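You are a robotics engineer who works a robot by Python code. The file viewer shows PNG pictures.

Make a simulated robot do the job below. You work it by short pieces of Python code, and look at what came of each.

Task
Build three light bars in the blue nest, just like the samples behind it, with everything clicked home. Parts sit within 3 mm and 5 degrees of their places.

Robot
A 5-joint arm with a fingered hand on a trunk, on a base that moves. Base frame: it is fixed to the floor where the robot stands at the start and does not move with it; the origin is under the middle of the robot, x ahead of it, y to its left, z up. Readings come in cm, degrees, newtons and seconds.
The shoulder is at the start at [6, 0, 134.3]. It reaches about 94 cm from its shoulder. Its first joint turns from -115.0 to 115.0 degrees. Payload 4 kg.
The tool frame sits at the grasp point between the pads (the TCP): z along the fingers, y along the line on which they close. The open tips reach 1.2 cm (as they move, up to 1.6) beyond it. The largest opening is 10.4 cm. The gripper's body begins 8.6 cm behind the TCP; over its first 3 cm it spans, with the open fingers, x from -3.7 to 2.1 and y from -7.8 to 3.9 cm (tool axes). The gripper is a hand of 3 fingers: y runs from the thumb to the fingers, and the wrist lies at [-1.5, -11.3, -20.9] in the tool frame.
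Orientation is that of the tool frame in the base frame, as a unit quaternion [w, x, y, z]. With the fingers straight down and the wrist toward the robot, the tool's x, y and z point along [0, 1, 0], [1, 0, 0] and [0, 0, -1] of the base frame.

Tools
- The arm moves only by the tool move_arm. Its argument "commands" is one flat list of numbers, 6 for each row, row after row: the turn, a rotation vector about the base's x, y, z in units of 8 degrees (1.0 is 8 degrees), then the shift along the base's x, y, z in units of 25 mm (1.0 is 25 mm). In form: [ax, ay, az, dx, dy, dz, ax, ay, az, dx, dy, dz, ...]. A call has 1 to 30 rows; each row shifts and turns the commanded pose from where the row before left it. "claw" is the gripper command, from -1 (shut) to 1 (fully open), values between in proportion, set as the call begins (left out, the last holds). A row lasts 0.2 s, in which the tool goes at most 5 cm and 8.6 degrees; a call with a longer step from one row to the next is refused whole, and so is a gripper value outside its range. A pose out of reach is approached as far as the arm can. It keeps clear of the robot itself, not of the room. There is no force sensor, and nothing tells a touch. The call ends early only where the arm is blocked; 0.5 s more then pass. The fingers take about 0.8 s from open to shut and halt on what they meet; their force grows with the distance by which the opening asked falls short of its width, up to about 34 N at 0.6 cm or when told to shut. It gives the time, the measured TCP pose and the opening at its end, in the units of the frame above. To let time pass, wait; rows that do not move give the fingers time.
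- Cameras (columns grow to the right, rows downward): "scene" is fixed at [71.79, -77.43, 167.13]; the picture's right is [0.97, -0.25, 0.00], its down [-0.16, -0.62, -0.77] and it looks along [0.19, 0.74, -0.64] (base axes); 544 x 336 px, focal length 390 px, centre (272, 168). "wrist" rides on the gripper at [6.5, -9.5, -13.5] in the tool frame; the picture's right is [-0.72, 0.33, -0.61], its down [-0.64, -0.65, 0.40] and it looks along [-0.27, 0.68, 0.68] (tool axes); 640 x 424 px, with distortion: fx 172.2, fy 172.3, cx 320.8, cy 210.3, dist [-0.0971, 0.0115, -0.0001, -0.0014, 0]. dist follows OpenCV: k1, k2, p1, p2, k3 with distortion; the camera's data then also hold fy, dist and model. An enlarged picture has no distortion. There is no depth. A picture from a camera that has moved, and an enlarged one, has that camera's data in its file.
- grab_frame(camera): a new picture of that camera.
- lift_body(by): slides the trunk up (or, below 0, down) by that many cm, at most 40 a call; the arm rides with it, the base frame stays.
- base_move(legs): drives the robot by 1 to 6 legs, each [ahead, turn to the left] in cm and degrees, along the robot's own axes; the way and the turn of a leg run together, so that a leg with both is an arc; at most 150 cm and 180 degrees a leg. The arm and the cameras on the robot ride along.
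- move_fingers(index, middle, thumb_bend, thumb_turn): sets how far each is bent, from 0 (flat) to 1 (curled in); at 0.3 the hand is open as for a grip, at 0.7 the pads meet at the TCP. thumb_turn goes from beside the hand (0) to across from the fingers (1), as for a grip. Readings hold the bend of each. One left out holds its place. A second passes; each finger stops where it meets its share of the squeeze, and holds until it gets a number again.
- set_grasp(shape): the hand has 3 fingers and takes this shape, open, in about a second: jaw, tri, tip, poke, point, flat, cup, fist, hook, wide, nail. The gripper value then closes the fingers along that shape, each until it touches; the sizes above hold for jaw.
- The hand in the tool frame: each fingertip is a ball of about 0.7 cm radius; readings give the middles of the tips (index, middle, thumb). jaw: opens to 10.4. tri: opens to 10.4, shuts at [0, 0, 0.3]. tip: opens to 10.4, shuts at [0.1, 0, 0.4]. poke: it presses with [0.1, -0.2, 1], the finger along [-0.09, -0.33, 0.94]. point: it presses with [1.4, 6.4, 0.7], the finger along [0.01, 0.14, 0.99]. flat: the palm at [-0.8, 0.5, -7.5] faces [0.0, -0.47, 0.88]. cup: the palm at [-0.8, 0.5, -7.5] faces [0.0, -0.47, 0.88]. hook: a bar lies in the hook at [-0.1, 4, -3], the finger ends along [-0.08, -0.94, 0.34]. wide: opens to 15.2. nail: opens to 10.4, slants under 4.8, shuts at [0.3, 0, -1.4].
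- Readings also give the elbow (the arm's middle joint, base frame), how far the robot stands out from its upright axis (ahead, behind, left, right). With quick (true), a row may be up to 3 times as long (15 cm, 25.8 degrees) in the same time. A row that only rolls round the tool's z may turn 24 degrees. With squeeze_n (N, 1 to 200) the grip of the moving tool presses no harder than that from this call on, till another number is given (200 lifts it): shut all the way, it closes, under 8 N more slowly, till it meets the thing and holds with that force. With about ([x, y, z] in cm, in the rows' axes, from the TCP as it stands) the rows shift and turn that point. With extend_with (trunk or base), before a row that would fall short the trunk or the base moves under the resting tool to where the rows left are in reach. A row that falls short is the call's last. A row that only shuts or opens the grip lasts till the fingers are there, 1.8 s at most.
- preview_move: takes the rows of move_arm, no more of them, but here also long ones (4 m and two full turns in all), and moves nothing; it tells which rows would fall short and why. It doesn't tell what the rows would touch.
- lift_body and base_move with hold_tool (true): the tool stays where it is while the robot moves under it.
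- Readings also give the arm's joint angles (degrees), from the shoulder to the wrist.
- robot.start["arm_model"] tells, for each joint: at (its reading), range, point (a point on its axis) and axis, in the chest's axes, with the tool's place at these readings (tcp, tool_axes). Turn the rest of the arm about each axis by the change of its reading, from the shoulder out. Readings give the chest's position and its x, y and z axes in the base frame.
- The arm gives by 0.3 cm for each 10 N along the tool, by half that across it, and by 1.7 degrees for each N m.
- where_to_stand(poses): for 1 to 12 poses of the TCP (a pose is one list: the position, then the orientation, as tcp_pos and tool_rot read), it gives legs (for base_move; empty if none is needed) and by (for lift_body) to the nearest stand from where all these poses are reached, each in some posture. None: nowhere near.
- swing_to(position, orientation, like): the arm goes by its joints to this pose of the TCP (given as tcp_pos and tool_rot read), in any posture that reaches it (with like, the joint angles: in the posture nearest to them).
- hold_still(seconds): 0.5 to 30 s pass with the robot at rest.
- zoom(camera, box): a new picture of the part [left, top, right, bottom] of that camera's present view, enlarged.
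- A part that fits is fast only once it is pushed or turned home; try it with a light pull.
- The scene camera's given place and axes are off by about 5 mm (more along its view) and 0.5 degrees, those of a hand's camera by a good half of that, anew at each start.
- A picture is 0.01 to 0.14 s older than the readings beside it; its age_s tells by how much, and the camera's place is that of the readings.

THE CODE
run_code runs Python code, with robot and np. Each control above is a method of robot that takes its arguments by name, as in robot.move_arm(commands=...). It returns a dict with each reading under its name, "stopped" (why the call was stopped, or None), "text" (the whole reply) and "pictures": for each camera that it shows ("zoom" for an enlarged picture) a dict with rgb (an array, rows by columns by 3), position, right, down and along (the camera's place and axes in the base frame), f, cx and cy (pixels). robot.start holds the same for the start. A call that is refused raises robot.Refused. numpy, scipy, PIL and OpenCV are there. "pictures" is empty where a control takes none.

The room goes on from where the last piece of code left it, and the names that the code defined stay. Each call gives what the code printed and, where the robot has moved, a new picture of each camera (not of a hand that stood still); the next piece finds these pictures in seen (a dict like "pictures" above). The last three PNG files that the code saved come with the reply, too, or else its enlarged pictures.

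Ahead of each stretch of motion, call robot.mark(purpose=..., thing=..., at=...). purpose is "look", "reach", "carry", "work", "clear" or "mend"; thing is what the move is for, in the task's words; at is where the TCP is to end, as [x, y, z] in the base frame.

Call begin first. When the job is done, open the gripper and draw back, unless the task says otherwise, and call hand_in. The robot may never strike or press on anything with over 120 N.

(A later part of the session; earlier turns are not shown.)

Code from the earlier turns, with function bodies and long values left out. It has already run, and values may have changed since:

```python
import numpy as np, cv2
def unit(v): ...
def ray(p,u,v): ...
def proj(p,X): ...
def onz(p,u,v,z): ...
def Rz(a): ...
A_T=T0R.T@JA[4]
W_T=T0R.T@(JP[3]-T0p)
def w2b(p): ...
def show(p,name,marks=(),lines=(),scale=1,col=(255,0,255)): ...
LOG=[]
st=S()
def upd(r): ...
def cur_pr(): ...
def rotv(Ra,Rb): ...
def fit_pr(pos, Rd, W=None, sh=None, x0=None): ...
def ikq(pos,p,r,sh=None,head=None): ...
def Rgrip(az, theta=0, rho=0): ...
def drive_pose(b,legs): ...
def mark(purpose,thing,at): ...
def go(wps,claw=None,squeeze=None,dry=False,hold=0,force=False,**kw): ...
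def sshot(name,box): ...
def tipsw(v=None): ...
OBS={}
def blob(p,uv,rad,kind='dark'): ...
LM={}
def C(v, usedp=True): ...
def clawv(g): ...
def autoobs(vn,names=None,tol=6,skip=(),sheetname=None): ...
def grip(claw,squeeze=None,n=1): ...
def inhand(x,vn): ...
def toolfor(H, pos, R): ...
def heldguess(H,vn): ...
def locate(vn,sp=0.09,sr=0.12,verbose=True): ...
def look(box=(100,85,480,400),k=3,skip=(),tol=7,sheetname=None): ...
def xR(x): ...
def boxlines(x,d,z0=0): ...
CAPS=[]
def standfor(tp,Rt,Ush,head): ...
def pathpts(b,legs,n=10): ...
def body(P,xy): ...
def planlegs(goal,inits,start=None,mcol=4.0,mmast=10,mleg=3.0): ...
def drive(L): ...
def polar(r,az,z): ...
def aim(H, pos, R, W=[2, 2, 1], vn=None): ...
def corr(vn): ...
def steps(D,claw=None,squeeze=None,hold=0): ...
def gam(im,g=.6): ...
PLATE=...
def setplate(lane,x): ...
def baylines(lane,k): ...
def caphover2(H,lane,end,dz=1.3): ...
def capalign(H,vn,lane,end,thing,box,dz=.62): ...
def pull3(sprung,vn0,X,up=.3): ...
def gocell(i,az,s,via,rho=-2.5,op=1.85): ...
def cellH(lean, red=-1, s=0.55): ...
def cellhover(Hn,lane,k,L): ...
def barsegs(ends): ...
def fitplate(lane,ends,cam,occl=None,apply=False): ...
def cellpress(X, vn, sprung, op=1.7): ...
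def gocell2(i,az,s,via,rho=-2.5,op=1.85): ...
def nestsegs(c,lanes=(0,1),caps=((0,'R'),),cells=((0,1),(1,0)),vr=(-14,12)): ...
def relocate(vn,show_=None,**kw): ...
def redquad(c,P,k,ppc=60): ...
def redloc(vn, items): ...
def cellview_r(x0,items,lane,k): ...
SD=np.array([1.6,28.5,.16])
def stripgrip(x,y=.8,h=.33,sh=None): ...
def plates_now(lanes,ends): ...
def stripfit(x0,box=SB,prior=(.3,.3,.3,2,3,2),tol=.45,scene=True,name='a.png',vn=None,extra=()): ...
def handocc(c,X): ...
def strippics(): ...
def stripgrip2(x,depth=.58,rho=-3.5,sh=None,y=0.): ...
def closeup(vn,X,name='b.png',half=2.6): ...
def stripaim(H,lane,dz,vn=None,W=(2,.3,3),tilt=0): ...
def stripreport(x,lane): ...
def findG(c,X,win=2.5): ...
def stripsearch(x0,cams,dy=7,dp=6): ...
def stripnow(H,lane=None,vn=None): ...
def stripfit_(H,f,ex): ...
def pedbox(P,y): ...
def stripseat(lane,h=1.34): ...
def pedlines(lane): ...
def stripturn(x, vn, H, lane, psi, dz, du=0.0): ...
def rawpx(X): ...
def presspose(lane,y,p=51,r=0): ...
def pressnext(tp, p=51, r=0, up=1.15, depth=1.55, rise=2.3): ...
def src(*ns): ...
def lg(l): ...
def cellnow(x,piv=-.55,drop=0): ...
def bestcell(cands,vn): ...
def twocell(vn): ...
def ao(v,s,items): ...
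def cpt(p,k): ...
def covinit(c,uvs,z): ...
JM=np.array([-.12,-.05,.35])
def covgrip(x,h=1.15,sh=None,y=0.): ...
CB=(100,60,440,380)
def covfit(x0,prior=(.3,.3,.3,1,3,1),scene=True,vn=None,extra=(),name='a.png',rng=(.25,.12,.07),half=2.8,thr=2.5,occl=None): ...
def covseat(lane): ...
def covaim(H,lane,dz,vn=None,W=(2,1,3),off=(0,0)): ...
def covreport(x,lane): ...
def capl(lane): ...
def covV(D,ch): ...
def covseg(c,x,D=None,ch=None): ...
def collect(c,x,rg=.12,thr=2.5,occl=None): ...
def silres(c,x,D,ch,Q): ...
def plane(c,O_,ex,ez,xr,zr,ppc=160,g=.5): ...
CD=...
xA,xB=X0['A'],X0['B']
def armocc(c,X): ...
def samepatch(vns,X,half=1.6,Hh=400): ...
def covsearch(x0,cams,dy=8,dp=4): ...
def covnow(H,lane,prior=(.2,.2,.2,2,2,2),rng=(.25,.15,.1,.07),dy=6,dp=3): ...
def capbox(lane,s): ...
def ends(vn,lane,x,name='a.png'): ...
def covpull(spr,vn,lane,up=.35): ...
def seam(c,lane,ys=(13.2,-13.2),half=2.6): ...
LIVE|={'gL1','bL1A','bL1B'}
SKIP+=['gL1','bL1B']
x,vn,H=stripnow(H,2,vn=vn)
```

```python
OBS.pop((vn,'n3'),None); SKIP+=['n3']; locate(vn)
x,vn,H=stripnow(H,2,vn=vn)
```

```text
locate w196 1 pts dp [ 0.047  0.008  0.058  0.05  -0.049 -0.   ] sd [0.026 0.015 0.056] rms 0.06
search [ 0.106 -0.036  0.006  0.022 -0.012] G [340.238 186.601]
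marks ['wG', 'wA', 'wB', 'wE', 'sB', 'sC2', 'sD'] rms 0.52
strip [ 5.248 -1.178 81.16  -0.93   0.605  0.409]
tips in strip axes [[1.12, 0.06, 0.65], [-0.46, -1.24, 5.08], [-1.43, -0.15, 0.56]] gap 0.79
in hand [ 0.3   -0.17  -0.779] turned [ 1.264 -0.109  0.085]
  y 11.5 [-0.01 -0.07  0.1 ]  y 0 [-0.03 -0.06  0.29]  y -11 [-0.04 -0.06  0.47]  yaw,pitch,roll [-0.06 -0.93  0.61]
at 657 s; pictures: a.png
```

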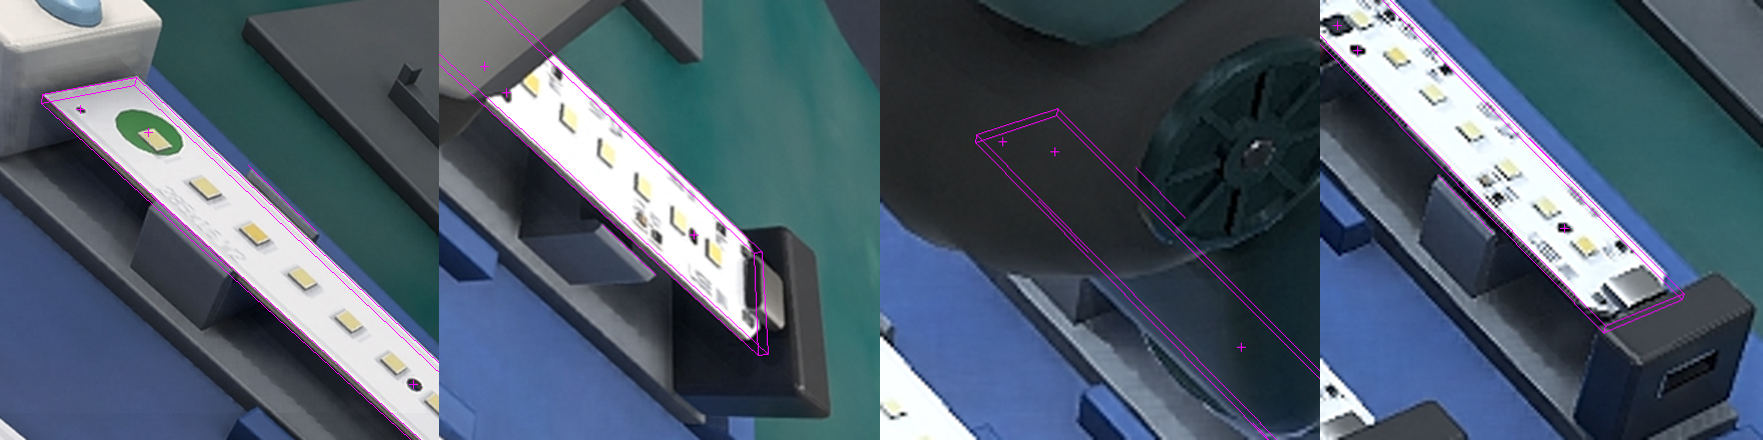

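```python
steps([(0,.03,-.12),(0,0,-.12),(0,0,-.1)],hold=1)
x,vn,H=stripnow(H,2)
```

```text
steps: tcp [ 5.502 -1.555 80.07 ] moved [ 0.02  -0.055 -0.36 ] asked [ 0.    0.03 -0.34] gap 0.79 None t 657.4
locate w197 1 pts dp [ 0.107  0.051  0.036  0.022 -0.047 -0.018] sd [0.028 0.016 0.059] rms 0.15
search [ 0.191  0.411  0.011  0.016 -0.   ] G [340.065 182.716]
marks ['wG', 'wA', 'wB', 'wE', 'sB', 'sC2', 'sD'] rms 0.62
strip [ 5.273 -1.136 80.87  -0.415  0.907  0.532]
tips in strip axes [[1.12, 0.06, 0.65], [-0.49, -1.2, 5.08], [-1.44, -0.14, 0.55]] gap 0.79
in hand [ 0.301 -0.168 -0.779] turned [ 0.251  0.509 -0.11 ]
  y 11.5 [-0.01 -0.02 -0.08]  y 0 [-0.   -0.02 -0.  ]  y -11 [ 0.01 -0.02  0.08]  yaw,pitch,roll [ 0.06 -0.41  0.91]
at 657 s; pictures: scene, wrist, a.png
```

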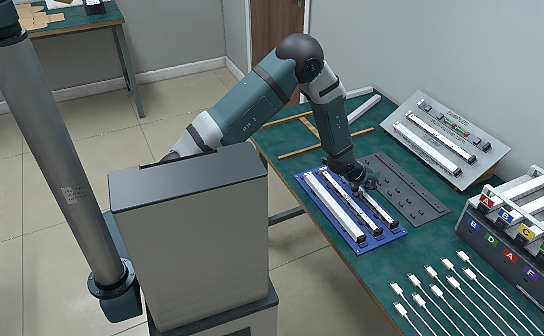

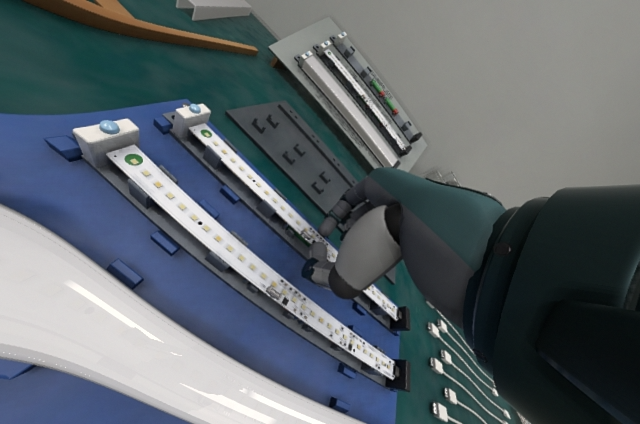

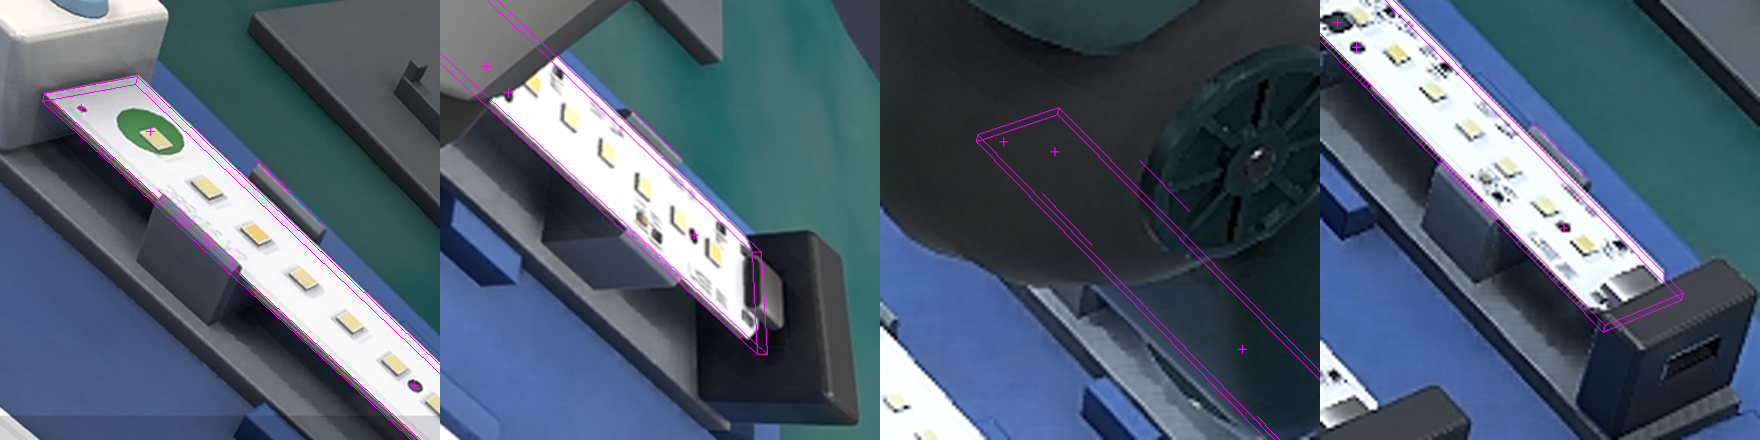

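```python
steps([(0,0,-.15),(0,0,-.25),(0,0,-.25)],hold=2)
x,vn,H=stripnow(H,2)
# where is the back wall? floor line in the scene picture
c=C(sshot('sw',[200,0,320,110])); show(c,'b.png',scale=1.3); print(c['rgb'].shape,w2b([0,0,0]))
```

```text
steps: tcp [ 5.545 -1.442 79.95 ] moved [ 0.043  0.114 -0.12 ] asked [ 0.    0.   -0.65] gap 0.93 None t 658.5
locate w198 1 pts dp [ 0.053  0.099 -0.026 -0.074 -0.031 -0.   ] sd [0.027 0.015 0.055] rms 0.09
search [0.03  0.168 0.041 0.067 0.009] G [342.39  177.908]
marks ['wG', 'wA', 'wB', 'wE', 'sB', 'sC2', 'sD'] rms 0.28
strip [ 5.27  -1.126 80.831 -0.043  0.833  0.519]
tips in strip axes [[1.11, 0.07, 0.59], [-0.52, -1.16, 5.02], [-1.29, -0.17, 0.56]] gap 0.93
in hand [ 0.287 -0.15  -0.847] turned [ 0.099  0.308 -0.009]
  y 11.5 [-0.01 -0.01 -0.05]  y 0 [-0.   -0.01 -0.04]  y -11 [ 0.   -0.01 -0.03]  yaw,pitch,roll [ 0.04 -0.04  0.83]
(660, 720, 3) [-114.959   21.43     0.   ]
at 659 s; pictures: scene, wrist, a.png, b.png
```

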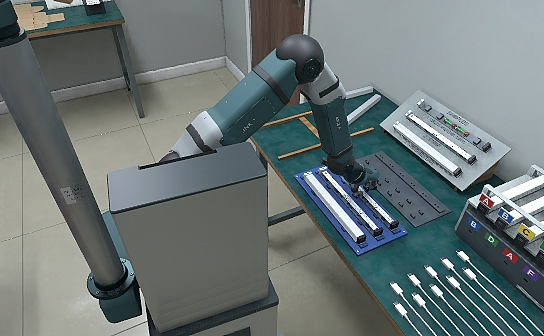

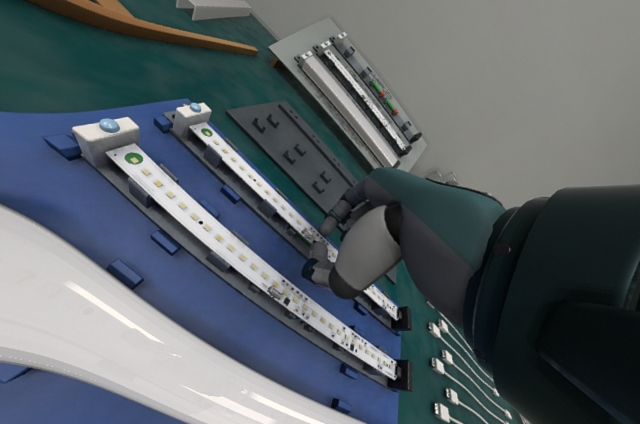

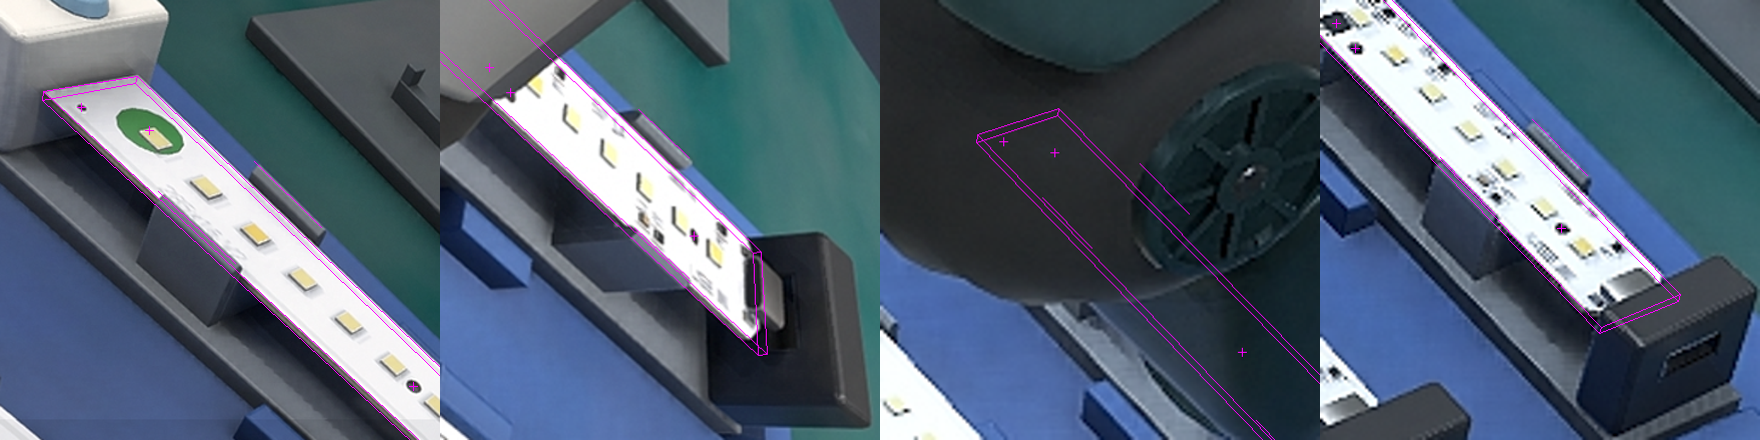

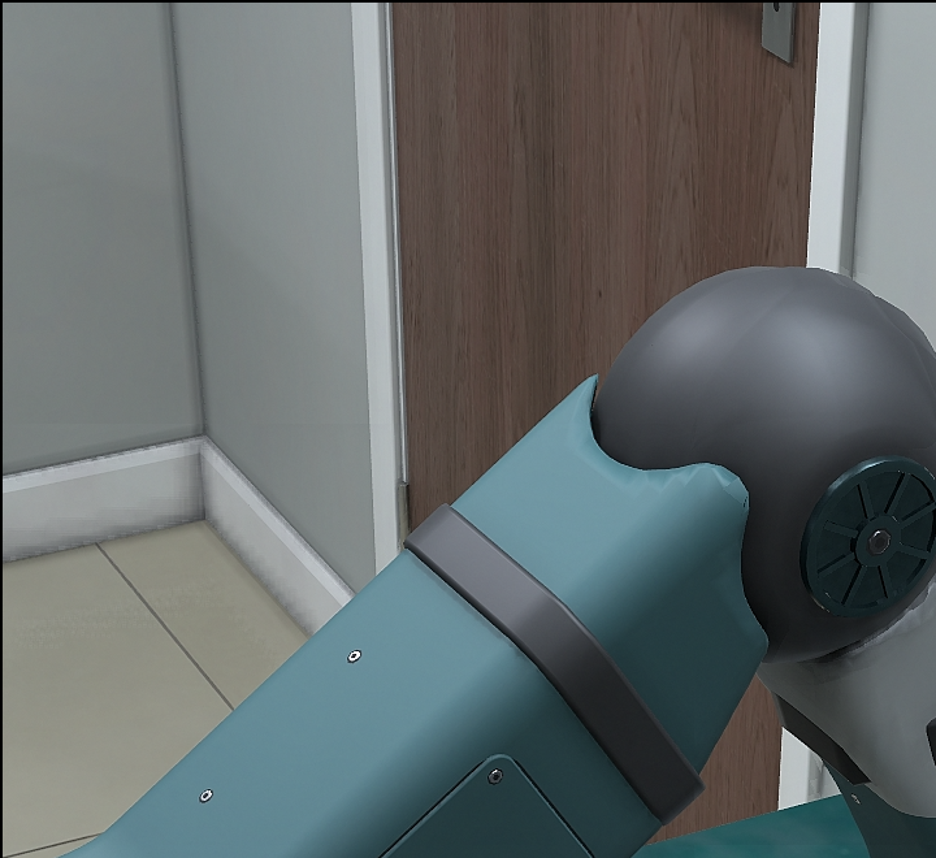

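```python
mark('clear','LED strip',st.p+[0,0,6])
steps([(0,0,.25),(0,0,.25)],claw=clawv(2.3),squeeze=34,hold=2)
for uv in((204,520),(312,637),(5,562)): print(onz(c,uv[0]/1.3,uv[1]/1.3,0).round(1))
def onU(c,uv,U): o,d=ray(c,*uv); return o+d*(U-o[0])/d[0]
print('lock plate',onU(c,(778/1.3,40/1.3),54).round(1),'door edge',onU(c,(820/1.3,40/1.3),54).round(1))
print(st.r['stands out'],xA,xB)
# robot outline: which stands-out values with the arm tucked?
print(sorted({tuple(np.round(l['stands out'],0)) for l in LOG if l['stands out'][0]<60 and l['stands out'][2]<60})[:12])
print(robot.start['stands out'] if 'stands out' in robot.start else list(robot.start))
```

```text
steps: tcp [ 5.61  -1.373 79.85 ] moved [ 0.065  0.069 -0.1  ] asked [0.  0.  0.5] gap 2.42 None t 659.8
[ 52.1 260.9   0. ]
[ 52.6 227.5   0. ]
[ 26.7 260.8  -0. ]
lock plate [ 54.  129.4  94.1] door edge [ 54.  123.4  95.8]
[28.6, 28.6, 32.6, 60.4] [ 36.158  54.504  78.1     0.      0.    -89.923] [ 35.358  41.378  78.102   0.      0.    -66.588]
[(np.float64(29.0), np.float64(29.0), np.float64(33.0), np.float64(43.0)), (np.float64(29.0), np.float64(29.0), np.float64(33.0), np.float64(44.0)), (np.float64(29.0), np.float64(29.0), np.float64(33.0), np.float64(45.0)), (np.float64(29.0), np.float64(29.0), np.float64(33.0), np.float64(46.0)), (np.float64(29.0), np.float64(29.0), np.float64(33.0), np.float64(47.0)), (np.float64(29.0), np.float64(29.0), np.float64(33.0), np.float64(48.0)), (np.float64(29.0), np.float64(29.0), np.float64(33.0), np.float64(49.0)), (np.float64(29.0), np.float64(29.0), np.float64(33.0), np.float64(50.0)), (np.float64(29.0), np.float64(29.0), np.float64(33.0), np.float64(51.0)), (np.float64(29.0), np.float64(29.0), np.float64(33.0), np.float64(52.0)), (np.float64(29.0), np.float64(29.0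), np.float64(33.0), np.float64(53.0)), (np.float64(29.0), np.float64(29.0), np.float64(33.0), np.float64(54.0))]
[43.1, 28.6, 32.6, 32.6]
at 660 s; pictures: scene, wrist
```

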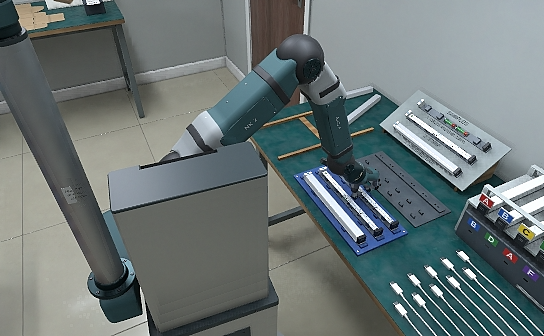

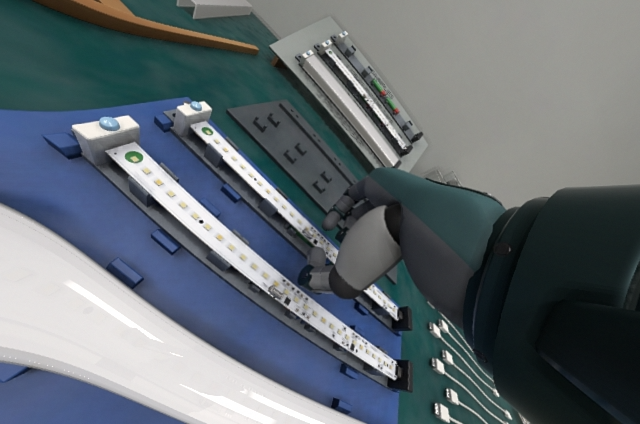

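```python
Rt=Rgrip(xB[5],0,0); tp=xB[:3]+[0,0,1.15]-Rt@JM
a=Rt@A_T; w=tp+Rt@W_T
def Ufor(V): return w[0]+(V-w[1])*a[0]/a[1]
best=[]
for hd in(0,8,15):
    V=93.5; U=Ufor(V); h=np.radians(hd); goal=np.array([U-6*np.cos(h),V-6*np.sin(h),hd]); print(goal)
    L=planlegs(goal,[[(65,5),(60,-85+hd),(15,0)],[(62,8),(85,-93+hd)]],mcol=4.3,mmast=9,mleg=3.5)
    if L: print(drive_pose(st.base,L))
```

```text
[ 5.275 93.5    0.   ]
legs [[69.88, 1.68], [45.46, -72.15], [24.17, -14.66]] cost 9.0 margins [np.float64(17.6), np.float64(52.2), np.float64(3.5)]
[ 5.27  93.502  0.   ]
[ 5.333 92.665  8.   ]
legs [[69.88, 1.68], [54.59, -86.65], [14.98, 7.84]] cost 9.1 margins [np.float64(17.6), np.float64(52.2), np.float64(3.5)]
[ 5.325 92.663  8.   ]
[ 5.479 91.947 15.   ]
legs [[63.09, 5.18], [72.82, -100.77], [4.54, 25.46]] cost 9.5 margins [np.float64(15.7), np.float64(52.2), np.float64(3.5)]
[ 5.472 91.943 15.   ]
at 660 s; pictures: none, as the robot has not moved
```

```python
V=96; hd=-3; U=Ufor(V); h=np.radians(hd); goal=np.array([U-6*np.cos(h),V-6*np.sin(h),hd])
L=planlegs(goal,[[(70,2),(46,-72),(24,-18)]],mcol=4.3,mmast=9,mleg=5)
sh=np.array([U,V,st.sh[2]]); tp,R,pr,th=covgrip(xB,sh=sh); print(tp,pr,th,ikq(tp,*pr,sh=sh,head=hd))
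d=tp-sh; E=polar(np.linalg.norm(d[:2]),np.degrees(np.arctan2(d[1],d[0]))-hd+st.base[2],87.5); print(E)
P=pathpts(st.base,L,5); rel_=Rz(-st.base[2])@(np.r_[E[:2]-st.base[:2],0]); print(body(P,rel_[:2]).round(0).tolist())
p0,r0=cur_pr()
go([(st.p+[0,0,1.2],p0,r0,1),(st.p+[0,0,5],p0,r0),(E,*pr)],v=4.5,w=8.3,blend=2.5,acc=1.2)
mark('reach','cover',tp)
drive(L)
c=C(sshot('sp',[290,150,420,260])); LL=[]
for l in(1,2): LL+=boxlines(np.r_[stripseat(l)+[-.02,0,-.2],0,0,PLATE[l][5]],SD)
gam(show(c,None,[],LL,scale=1.4),.9).save('a.png'); print(plates_now((0,1,2),{0:'RL',1:'RL',2:'RL'}))
```

```text
legs [[63.25, 5.94], [53.45, -70.38], [24.91, -23.7]] cost 9.1 margins [np.float64(19.0), np.float64(52.2), np.float64(5.0)]
[35.488 41.38  79.602] [52.999 -0.009] -0.0003277248984255255 (array([ 63.592,  52.224, 100.231,  -9.456,  -0.009]), np.float64(50.25038213238827))
[ 5.668 17.731 87.5  ]
[[6.0, 18.0], [6.0, 32.0], [6.0, 45.0], [6.0, 59.0], [5.0, 73.0], [4.0, 87.0], [13.0, 83.0], [20.0, 78.0], [25.0, 71.0], [29.0, 63.0], [31.0, 55.0], [32.0, 52.0], [34.0, 50.0], [35.0, 47.0], [35.0, 44.0], [36.0, 41.0]]
go 9 rows: tcp [ 5.463 17.592 87.55 ] err [-0.204 -0.139  0.05 ] [-0.108  0.232 -0.302] gap 2.42 stop None
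["joints allow a turn about the tool's z of: [0.0, 0.0]"]
drive: base [ 4.597 98.338 -0.77 ] err [0.197 2.121 2.34 ] sh [ 10.693  98.488 112.38 ] t 670.5 None ['cut short: leg 2']
0 [-0.    -0.001 -0.     0.     0.    -0.004]
1 [-0.025  0.008 -0.     0.     0.     0.095]
2 [-0.028 -0.012 -0.    -0.     0.    -0.008]
{0: array([-6.374, -1.231, 79.523,  0.   , -0.   ,  0.267]), 1: array([-0.534, -1.255, 79.532,  0.   ,  0.   ,  0.341]), 2: array([ 5.226, -1.14 , 79.53 ,  0.   ,  0.   ,  0.468])}
at 670 s; pictures: scene, wrist, a.png
```

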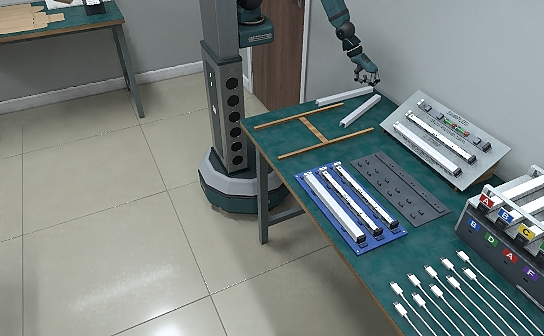

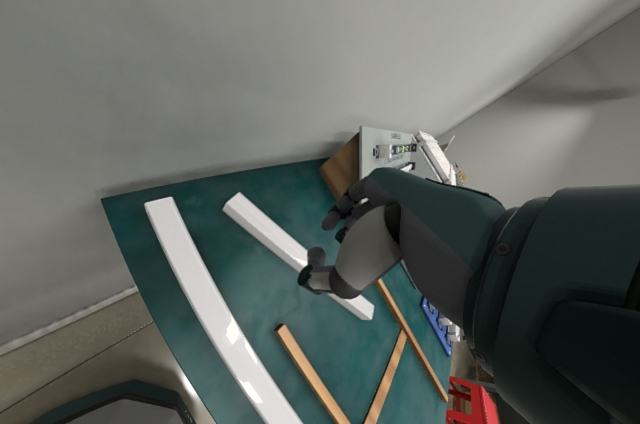

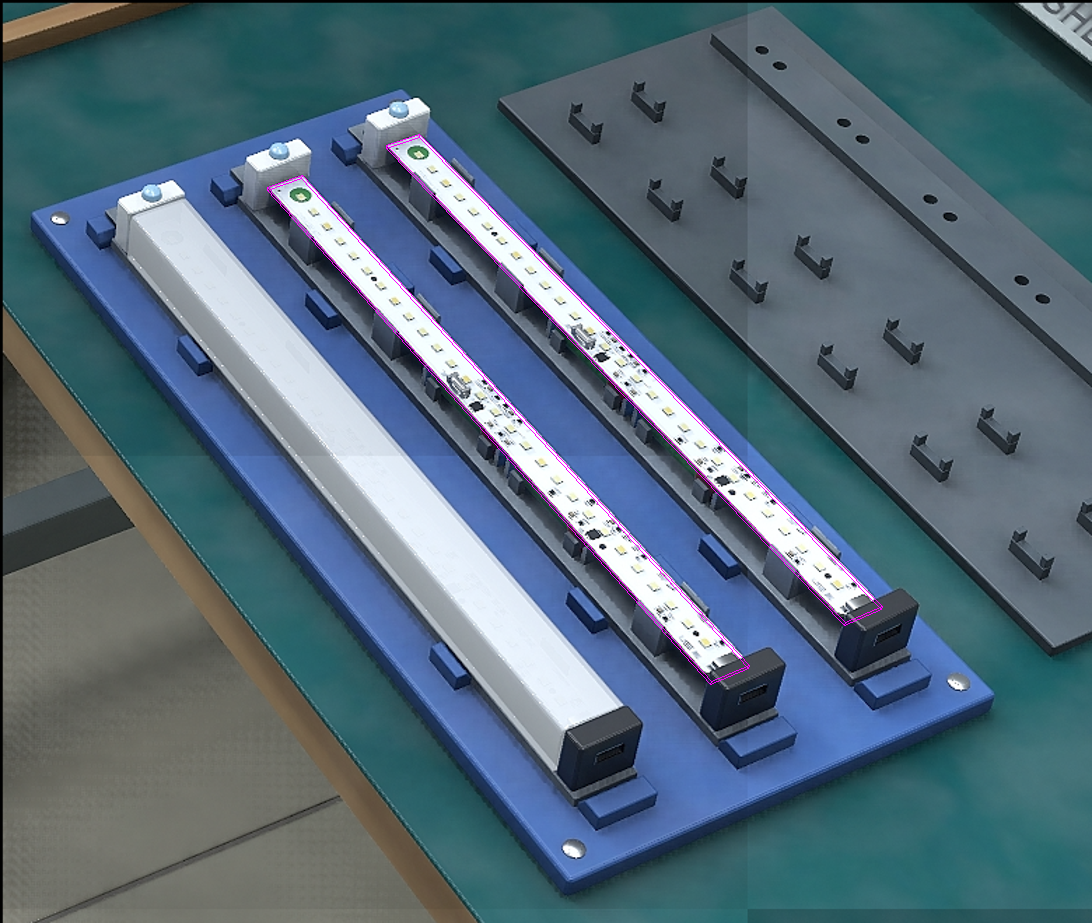

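```python
print(st.r['text']); print({k:v for k,v in st.r.items() if k not in('text','pictures')})
print([ (l['clock'],l.get('cut short')) for l in LOG if 'cut short' in l])
c=C(sshot('sA1',[230,80,400,250])); gam(show(c,None,[],boxlines(xA,CD)+boxlines(xB,CD),scale=1.1),.9).save('a.png')
```

```text
clock: 670.5
tcp_pos: [146.0, 53.48, 87.58]
tool_rot: [-0.002, 0.947, 0.32, 0.0]
finger_gap: 2.42
shape: nail
bend: [0.71, 0.93, 0.5, 1.0]
fingertips: [[0.24, 1.87, -1.39], [-0.97, -0.31, -4.7], [0.25, -2.0, -1.49]]
joint angles: [63.2, 41.2, 0.0, 103.6, 0.0, -1.7, 0.1]
elbow: [123.58, 80.49, 135.38]
trunk travel left (down, up): [-63.7, 35.3]
robot x, y, heading: [102.22, 98.79, 10.5]
stands out: [38.2, 28.6, 32.6, 58.6]
chest position: [102.27, 99.03, 112.38]
chest axes: [[0.9825, 0.1864, 0.0001], [-0.1864, 0.9825, 0.0001], [0.0, -0.0001, 1.0]]
cut short: leg 2
{'stopped': None, 'clock': 670.5, 'tcp_pos': [146.0, 53.48, 87.58], 'tool_rot': [-0.002, 0.947, 0.32, 0.0], 'finger_gap': 2.42, 'shape': 'nail', 'bend': [0.71, 0.93, 0.5, 1.0], 'fingertips': [[0.24, 1.87, -1.39], [-0.97, -0.31, -4.7], [0.25, -2.0, -1.49]], 'joint angles': [63.2, 41.2, 0.0, 103.6, 0.0, -1.7, 0.1], 'elbow': [123.58, 80.49, 135.38], 'trunk travel left (down, up)': [-63.7, 35.3], 'robot x, y, heading': [102.22, 98.79, 10.5], 'stands out': [38.2, 28.6, 32.6, 58.6], 'chest position': [102.27, 99.03, 112.38], 'chest axes': [[0.9825, 0.1864, 0.0001], [-0.1864, 0.9825, 0.0001], [0.0, -0.0001, 1.0]], 'cut short': 'leg 2'}
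[(7.1, 'leg 2'), (670.5, 'leg 2')]
at 670 s; pictures: a.png
```

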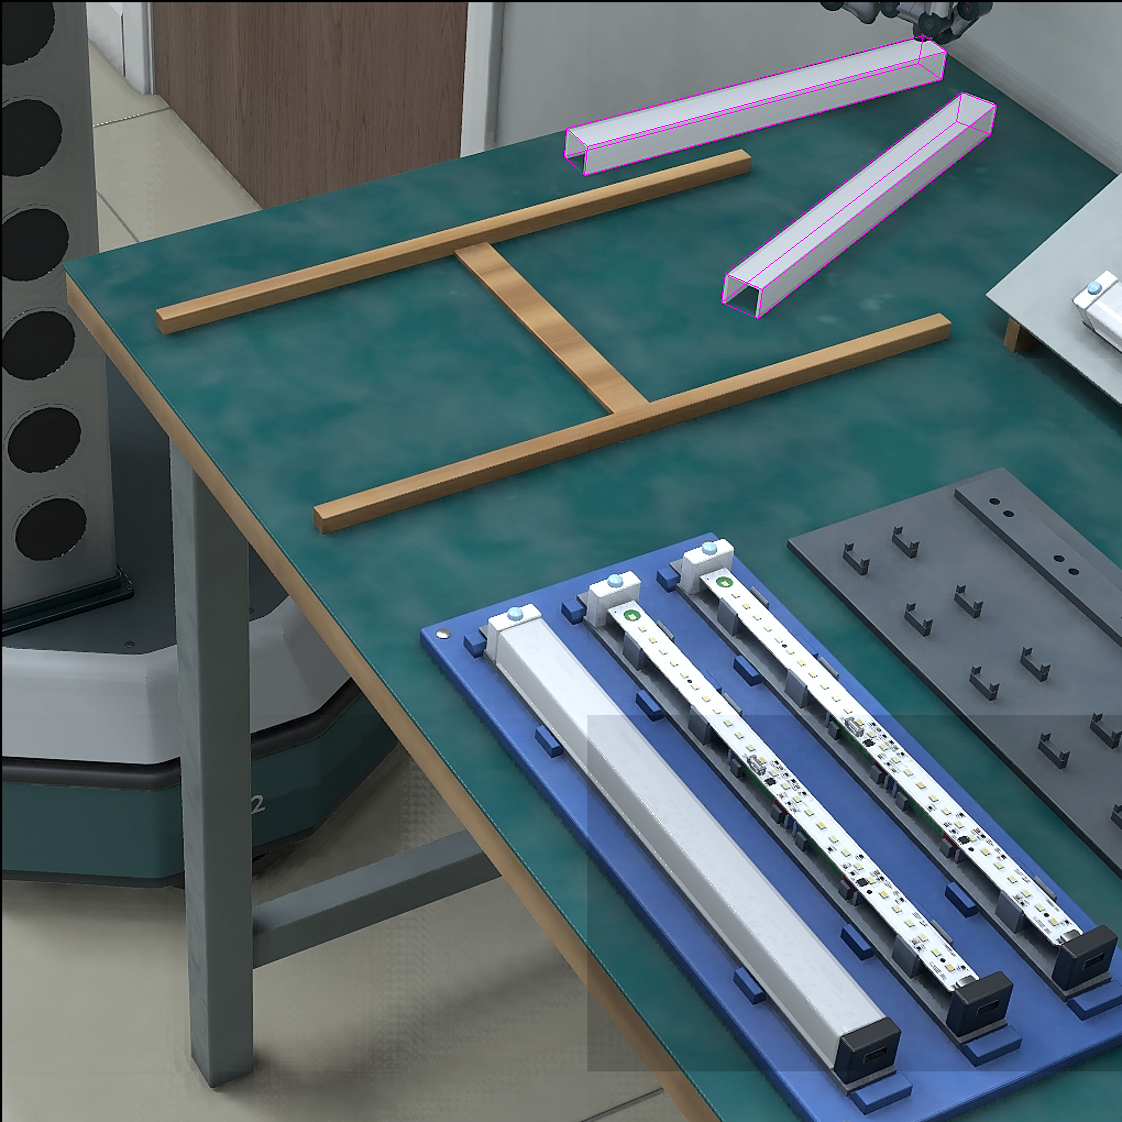

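```python
upd(robot.set_grasp(shape='jaw'))
tp,R,pr,th=covgrip(xB); print(tp,pr,th)
go([(tp+[0,0,5],*pr),(tp+[0,0,3.0],*pr,1.2)],claw=clawv(4.0),squeeze=34,v=1.8,blend=1,hold=1)
SKIP=['n1','n2','n3','n4','g0','g1','g2','c0','c1','bN0T','bN1T','bN2T','bS1A','bS2A','gL1','bL1A','bL1B']
x,vn=covfit(xB,prior=(.3,.3,.05,.05,.05,.5),scene=False,rng=(.3,.15,.07)); print(x-xB)
```

```text
[35.493 41.382 79.6  ] [52.988 -1.567] 0.937566648160457
go 6 rows: tcp [35.58  41.262 82.74 ] err [ 0.087 -0.12   0.14 ] [0.148 0.159 0.117] gap 4.06 stop None
["joints allow a turn about the tool's z of: [0.0, 0.0]"]
locate w199 0 pts dp [ 0.115  0.044  0.004  0.064 -0.021  0.023] sd [0.06 0.06 0.06] rms None
fit [ 35.336  41.364  78.126   0.027  -0.008 -66.545] d [-0.022 -0.014  0.024  0.017 -0.021  0.043] n [485] inl 0.95
tips in cover axes [[2.88, 0.66, 4.18], [2.93, -1.04, 4.18], [-2.64, 0.07, 4.26]] gap 4.06
[-0.022 -0.014  0.024  0.027 -0.008  0.043]
at 674 s; pictures: scene, wrist, a.png
```

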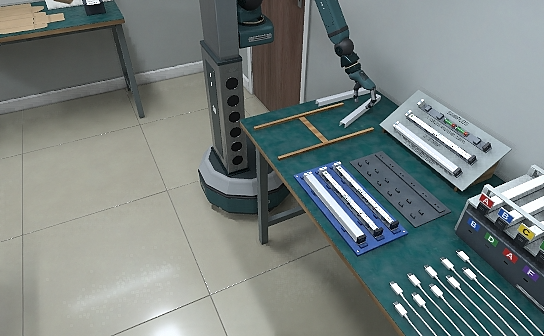

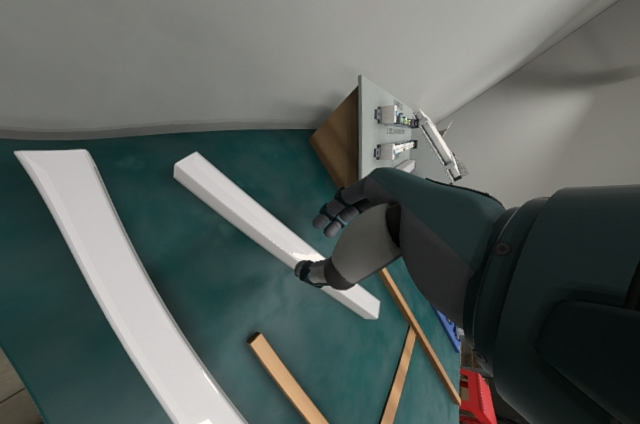

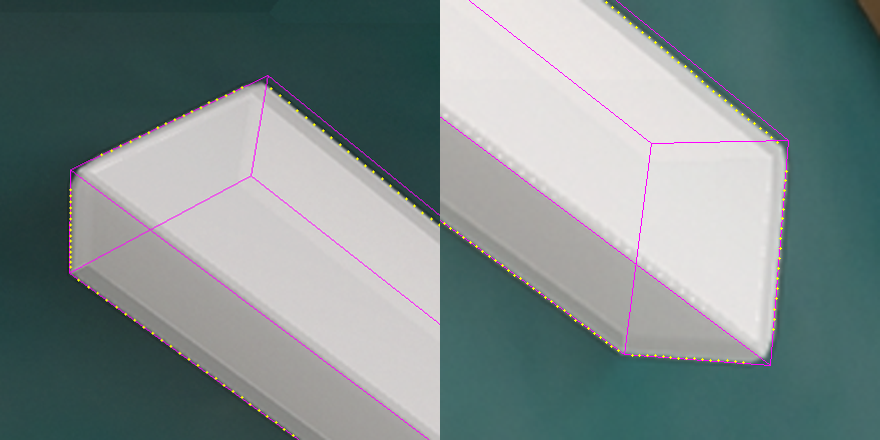

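```python
def takecover(x,vn,top=87.5):
    xx=x.copy(); xx[3:5]=0
    tp,R,pr,th=covgrip(xx); d=tp-C(vn)['tp']; print(d)
    steps([(d[0]*.5,d[1]*.5,d[2]*.3),(d[0]*.5,d[1]*.5,d[2]*.35),(0,0,d[2]*.22),(0,0,d[2]*.13)],hold=1)
    print(((tipsw()+corr(vn)-x[:3])@xR(x)).round(2).tolist())
    grip(-1,14)
    Hn=(R.T@(xx[:3]-tp),R.T@xR(xx))
    mark('carry','cover',[*st.p[:2],top]); h=top-st.p[2]
    steps([(0,0,h*f) for f in(.05,.11,.2,.26,.24,.14)],hold=1)
    vn=look(CB,k=4,skip=SKIP,tol=10)
    x,vn=covfit(covsearch(heldguess(Hn,vn),[C(vn)],4,3),vn=vn,prior=(.3,.3,.3,3,2,2),scene=False,rng=(.3,.15,.1,.07)); H=inhand(x,vn); print(H[0],Hn[0],rotv(H[1],Hn[1])); return x,vn,H
x,vn,H=takecover(x,vn)
def backlegs(H,lane,Ush=-47,head=86):
    tp,Rt=toolfor(H,covseat(lane),Rz(PLATE[lane][5])); b,sh=standfor(tp,Rt,Ush,head); pr,e=fit_pr(tp,Rt,sh=sh); print(tp,b,sh,pr,ikq(tp,*pr,sh=sh,head=head))
    L=planlegs(b,[[(-24,20),(-53,70),(-60,-4)],[(-35,20),(-60,70),(-70,-4)]],mcol=4.3,mmast=9,mleg=5)
    P=pathpts(st.base,L,5); rel_=Rz(-st.base[2])@(np.r_[st.p[:2]-st.base[:2],0]); print(body(P,rel_[:2]).round(0).tolist()); return tp,L
setplate(1,plates_now((1,),{1:'RL'})[1])
tp,L=backlegs(H,1)
```

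```text
[ 0.006  0.15  -3.112]
steps: tcp [35.429 41.476 79.61 ] moved [-0.151  0.214 -3.13 ] asked [ 0.006  0.15  -3.112] gap 4.1 None t 675.3
[[2.63, 0.6, 1.05], [2.76, -1.06, 1.15], [-2.89, 0.02, 1.13]]
grip: tcp [35.421 41.488 79.62 ] gap 2.49 tips [[0.6, 1.74, 0.28], [-1.11, 1.8, 0.3], [-0.04, -1.88, 0.29]] None t 676.6
steps: tcp [35.429 41.476 87.51 ] moved [ 0.008 -0.012  7.89 ] asked [0.   0.   7.88] gap 2.37 None t 678.2
locate w200 0 pts dp [-0.073  0.002 -0.026  0.134  0.064 -0.044] sd [0.06 0.06 0.06] rms None
search (np.float64(-0.4999999999999991), np.float64(-1.0))
fit [ 35.293  41.49   85.998   0.491   1.763 -66.628] d [-0.055  0.028 -0.041  1.664  0.168  0.276] n [477] inl 0.97
tips in cover axes [[1.78, 0.64, 1.16], [1.87, -0.93, 1.3], [-1.82, 0.12, 1.2]] gap 2.37
[-0.158 -0.098  1.541] [-0.1  -0.05  1.5 ] [ 1.6   -0.495  0.181]
1 [-0.025  0.009 -0.     0.     0.     0.092]
[-0.48  -1.082 81.074] [-47.419  -8.456  86.   ] [-47.     -2.471 112.38 ] [51.398 -0.799] (array([ 86.095,  40.095, 129.818, -28.515,  -0.799]), np.float64(36.224092909664364))
legs [[-26.34, 24.21], [-55.11, 71.06], [-57.46, -8.49]] cost 9.0 margins [np.float64(19.1), np.float64(55.2), np.float64(5.0)]
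[[35.0, 41.0], [35.0, 44.0], [34.0, 47.0], [33.0, 49.0], [32.0, 52.0], [30.0, 54.0], [29.0, 62.0], [26.0, 70.0], [20.0, 76.0], [14.0, 82.0], [6.0, 85.0], [8.0, 72.0], [9.0, 59.0], [10.0, 46.0], [11.0, 32.0], [11.0, 19.0]]
at 678 s; pictures: scene, wrist, a.png
```

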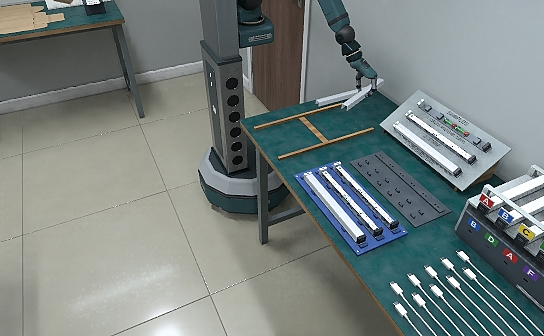

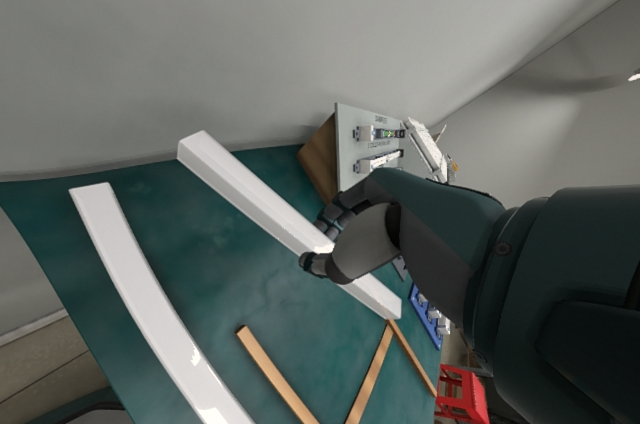

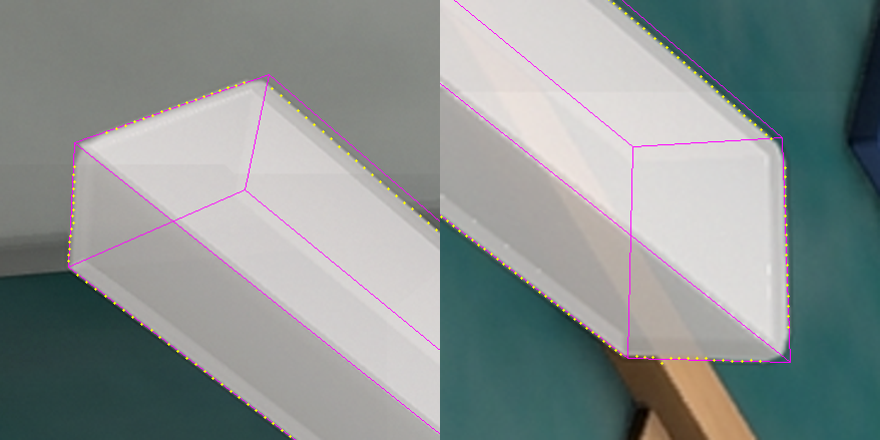

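```python
mark('carry','cover',tp)
drive(L)
SKIP=['c0','c1','n2','n3','g1','g2','bS1A','bS2A','bN0T','bN1T','bN2T','gL1','bL1A','bL1B']
def covhover(H,lane,dz=3.0):
    t,pr=covaim(H,lane,dz,W=(.3,1,3),off=(0,-.04))
    d=unit((t-st.p)*[1,1,0])
    go([(t-d*4+[0,0,3.2],*pr),(t+[0,0,1.6],*pr,2),(t,*pr,1.0)],v=4.2,w=6,blend=2,acc=1.0,hold=2)
covhover(H,1)
x,vn,H=covnow(H,1,dy=4,dp=3)
```

```text
drive: base [-45.363  -9.559  87.73 ] err [ 2.042 -1.097  1.72 ] sh [-45.411  -3.522 112.318] t 686.2 None ['cut short: leg 2']
aim [-0.48  -1.147 84.076] [51.393  0.656] turn left [0.913 0.002 0.007]
go 11 rows: tcp [-0.356 -1.275 84.07 ] err [ 0.124 -0.128 -0.006] [-0.161  0.191 -0.031] gap 2.34 stop None
["joints allow a turn about the tool's z of: [0.0, 0.0]"]
locate w201 0 pts dp [ 0.017 -0.034  0.038 -0.048  0.037  0.006] sd [0.06 0.06 0.06] rms None
search (np.float64(0.9000000000000012), np.float64(1.0))
fit [-0.388 -1.264 82.473  1.331 -1.308  0.672] d [ 0.043  0.108 -0.016 -0.455 -1.462 -0.556] n [286, 288] inl 0.98
tips in cover axes [[1.58, 0.65, 1.26], [1.79, -1.09, 1.31], [-1.83, 0.03, 1.4]] gap 2.34
  y 14.37 [ 0.06 -0.01  3.27]  y 0 [ 0.15 -0.01  2.94]  y -14.37 [ 0.23 -0.01  2.61]  yaw,pitch,roll [ 0.35  1.32 -1.32]
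dH [0.127 0.043 0.017] [-1.465  0.532 -0.349]
at 689 s; pictures: scene, wrist, a.png
```

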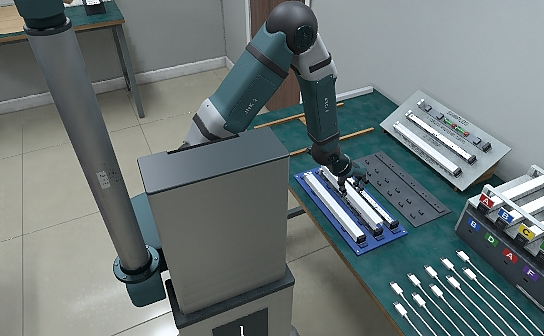

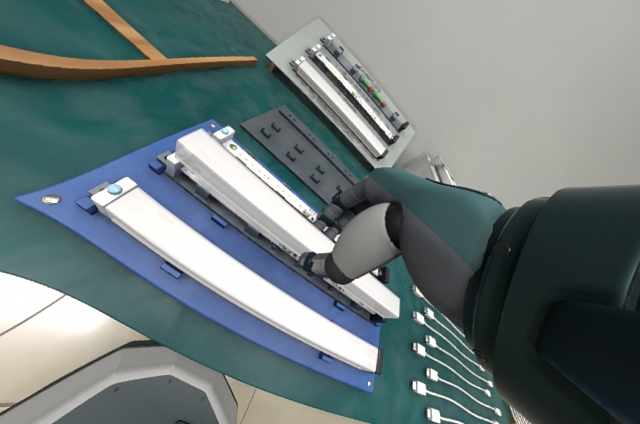

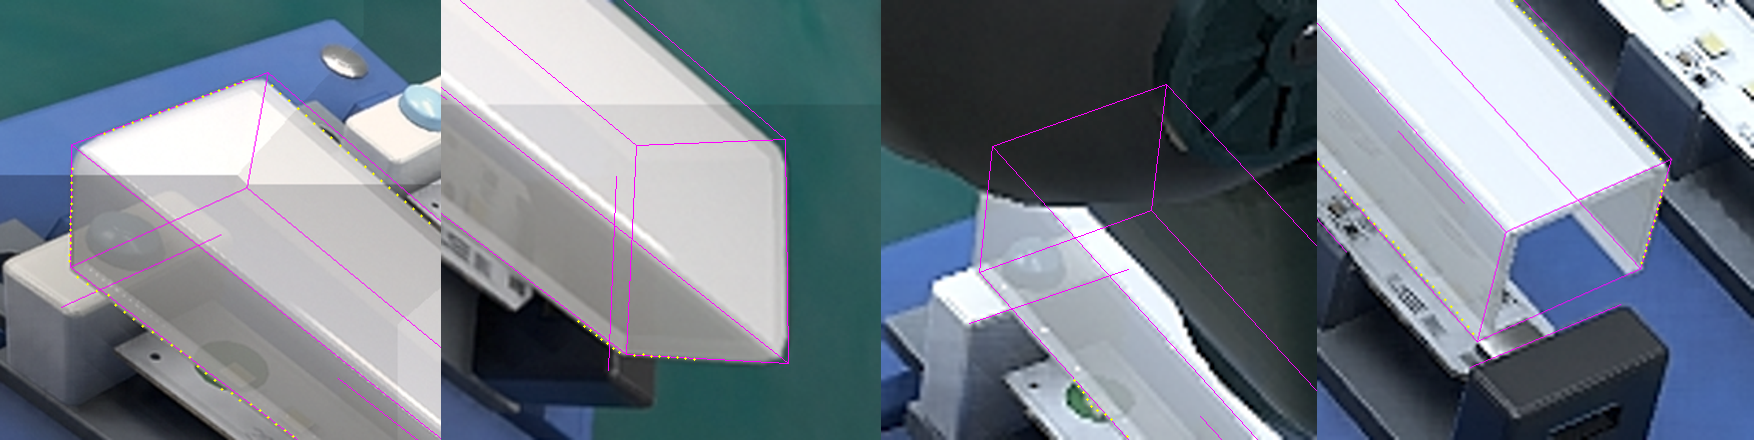

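```python
print(LM['c0']-CAPS[0][:3],LM['c1']-CAPS[1][:3],{k:LM[k].round(1) for k in('n1','n2','n3','n4')})
hz=(LM['c0']-CAPS[0][:3])[2]
def buttons(c,lanes):
    for l in lanes:
        X=PLATE[l][:3]+xR(PLATE[l])@[0,14.89,hz]; pp=c['f']/((X-c['position'])@c['along']); r=blob(c,proj(c,X),pp*.33,'blue')
        Y=onz(c,*r,X[2]); print(l,Y-X); LM['cN%d'%l]=Y; LIVE.add('cN%d'%l)
buttons(C('sp'),(0,1,2))
SKIP=['c0','c1','n3','g1','g2','bS1A','bS2A','bN0T','bN1T','bN2T','gL1','bL1A','bL1B','cN1']
print(autoobs(vn,[n for n in sorted(LIVE) if n not in SKIP],tol=12)); locate(vn)
x,_=covfit(x,vn=vn,prior=(.2,.2,.2,2,2,2),extra=capl(1),rng=(.2,.1,.07),occl=armocc); covreport(x,1); H=inhand(x,vn)
```

```text
[0.045 0.013 2.314] [0.064 0.02  2.304] {'n1': array([-8.7, 16.7, 79.1]), 'n2': array([ 7.5, 16.8, 79.1]), 'n3': array([  7.6, -18.2,  79.1]), 'n4': array([ -8.6, -18.3,  79.1])}
Traceback (most recent call last):
  File "code334", line 7, in <module>
    buttons(C('sp'),(0,1,2))
    ~~~~~~~^^^^^^^^^^^^^^^^^
  File "code334", line 6, in buttons
    Y=onz(c,*r,X[2]); print(l,Y-X); LM['cN%d'%l]=Y; LIVE.add('cN%d'%l)
TypeError: Value after * must be an iterable, not NoneType
at 689 s; pictures: none, as the robot has not moved
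```

```python
CB=(30,60,440,400)
SKIP=['c0','c1','n3','g1','g2','bS1A','bS2A','bN0T','bN1T','bN2T','gL1','bL1A','bL1B']
x,vn,H=covnow(H,1,dy=1,dp=1); print([(n,(proj(C(vn),LM[n])-uv).round(2)) for (v,n),(uv,s) in OBS.items() if v==vn])
```

```text
locate w202 3 pts dp [-0.013  0.024  0.086 -0.027  0.04   0.081] sd [0.013 0.024 0.02 ] rms 0.2
search (np.float64(0.04999999999999982), np.float64(0.0))
fit [-0.414 -1.234 82.527  1.569 -2.022  0.854] d [ 0.004 -0.029  0.006  0.221 -0.717  0.052] n [287, 291] inl 0.97
tips in cover axes [[1.6, 0.68, 1.23], [1.8, -1.06, 1.29], [-1.81, 0.07, 1.42]] gap 2.34
  y 14.37 [-0.02  0.01  3.39]  y 0 [0.12 0.02 3.  ]  y -14.37 [0.26 0.03 2.61]  yaw,pitch,roll [ 0.54  1.55 -2.03]
dH [-0.029  0.004 -0.006] [-0.72   0.215 -0.1  ]
[('n1', array([-0.07,  0.08])), ('n2', array([-0.23, -0.36])), ('n4', array([ 0.2 , -0.11]))]
at 689 s; pictures: a.png
```

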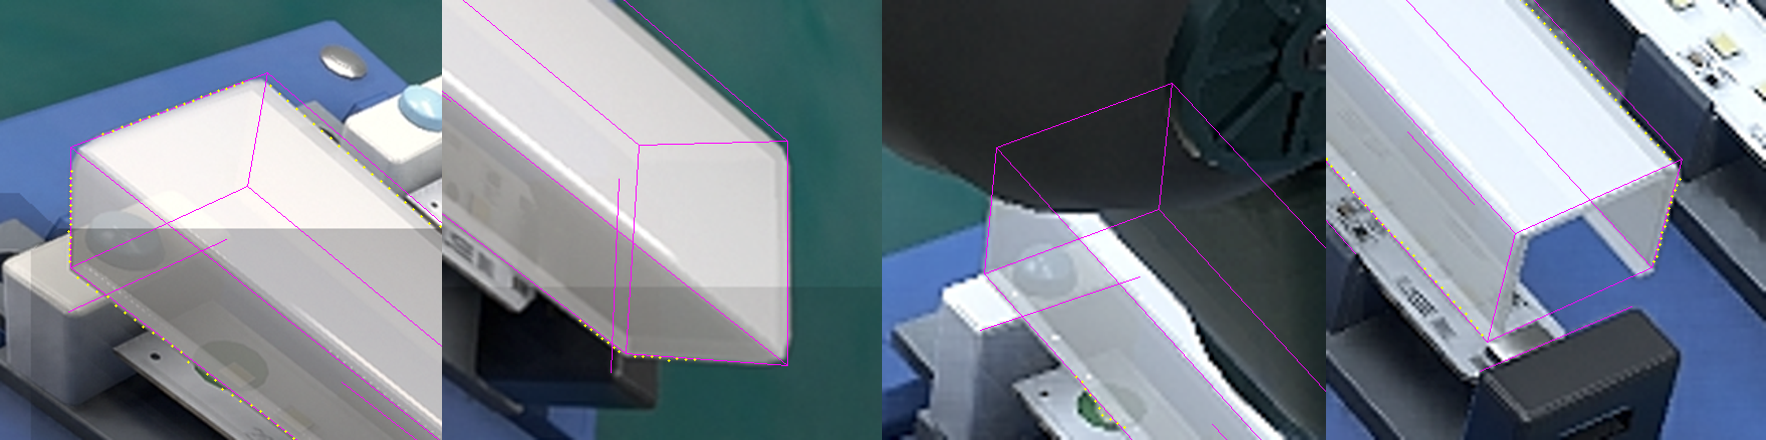

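```python
mark('work','cover',st.p+[-.15,0,-3.0])
def covaim2(H,lane,dz,vn): return aim(H,covseat(lane)+[-.03,-.04,dz],Rz(PLATE[lane][5]+.2),W=[.1,1,3],vn=vn)
t,pr=covaim2(H,1,2.35,vn)
go([(t+[0,0,.45],*pr),(t,*pr)],v=.4,w=1,acc=.4,blend=0,hold=1)
x,vn,H=covnow(H,1,dy=2,dp=3)
```

```text
aim [-0.497 -1.248 83.434] [53.568  0.829] turn left [1.739 0.    0.001]
go 4 rows: tcp [-0.533 -1.291 83.46 ] err [-0.082  0.049  0.037] [ 0.174 -0.314  0.017] gap 2.34 stop None
["joints allow a turn about the tool's z of: [0.0, 0.0]"]
locate w203 2 pts dp [ 0.061 -0.062 -0.041  0.057 -0.016  0.009] sd [0.021 0.032 0.022] rms 0.13
search (np.float64(0.10000000000000053), np.float64(0.0))
fit [-0.666 -1.235 81.917  2.032  1.027  0.5  ] d [-0.047 -0.022  0.012  0.111  1.366 -0.011] n [288, 311] inl 0.94
tips in cover axes [[1.62, 0.7, 1.26], [1.81, -1.04, 1.32], [-1.8, 0.09, 1.36]] gap 2.34
  y 14.37 [-0.17  0.01  2.9 ]  y 0 [-0.13  0.02  2.39]  y -14.37 [-0.1   0.03  1.87]  yaw,pitch,roll [0.14 2.04 1.02]
dH [-0.022 -0.048 -0.012] [ 1.364  0.115 -0.074]
at 690 s; pictures: scene, wrist, a.png
```

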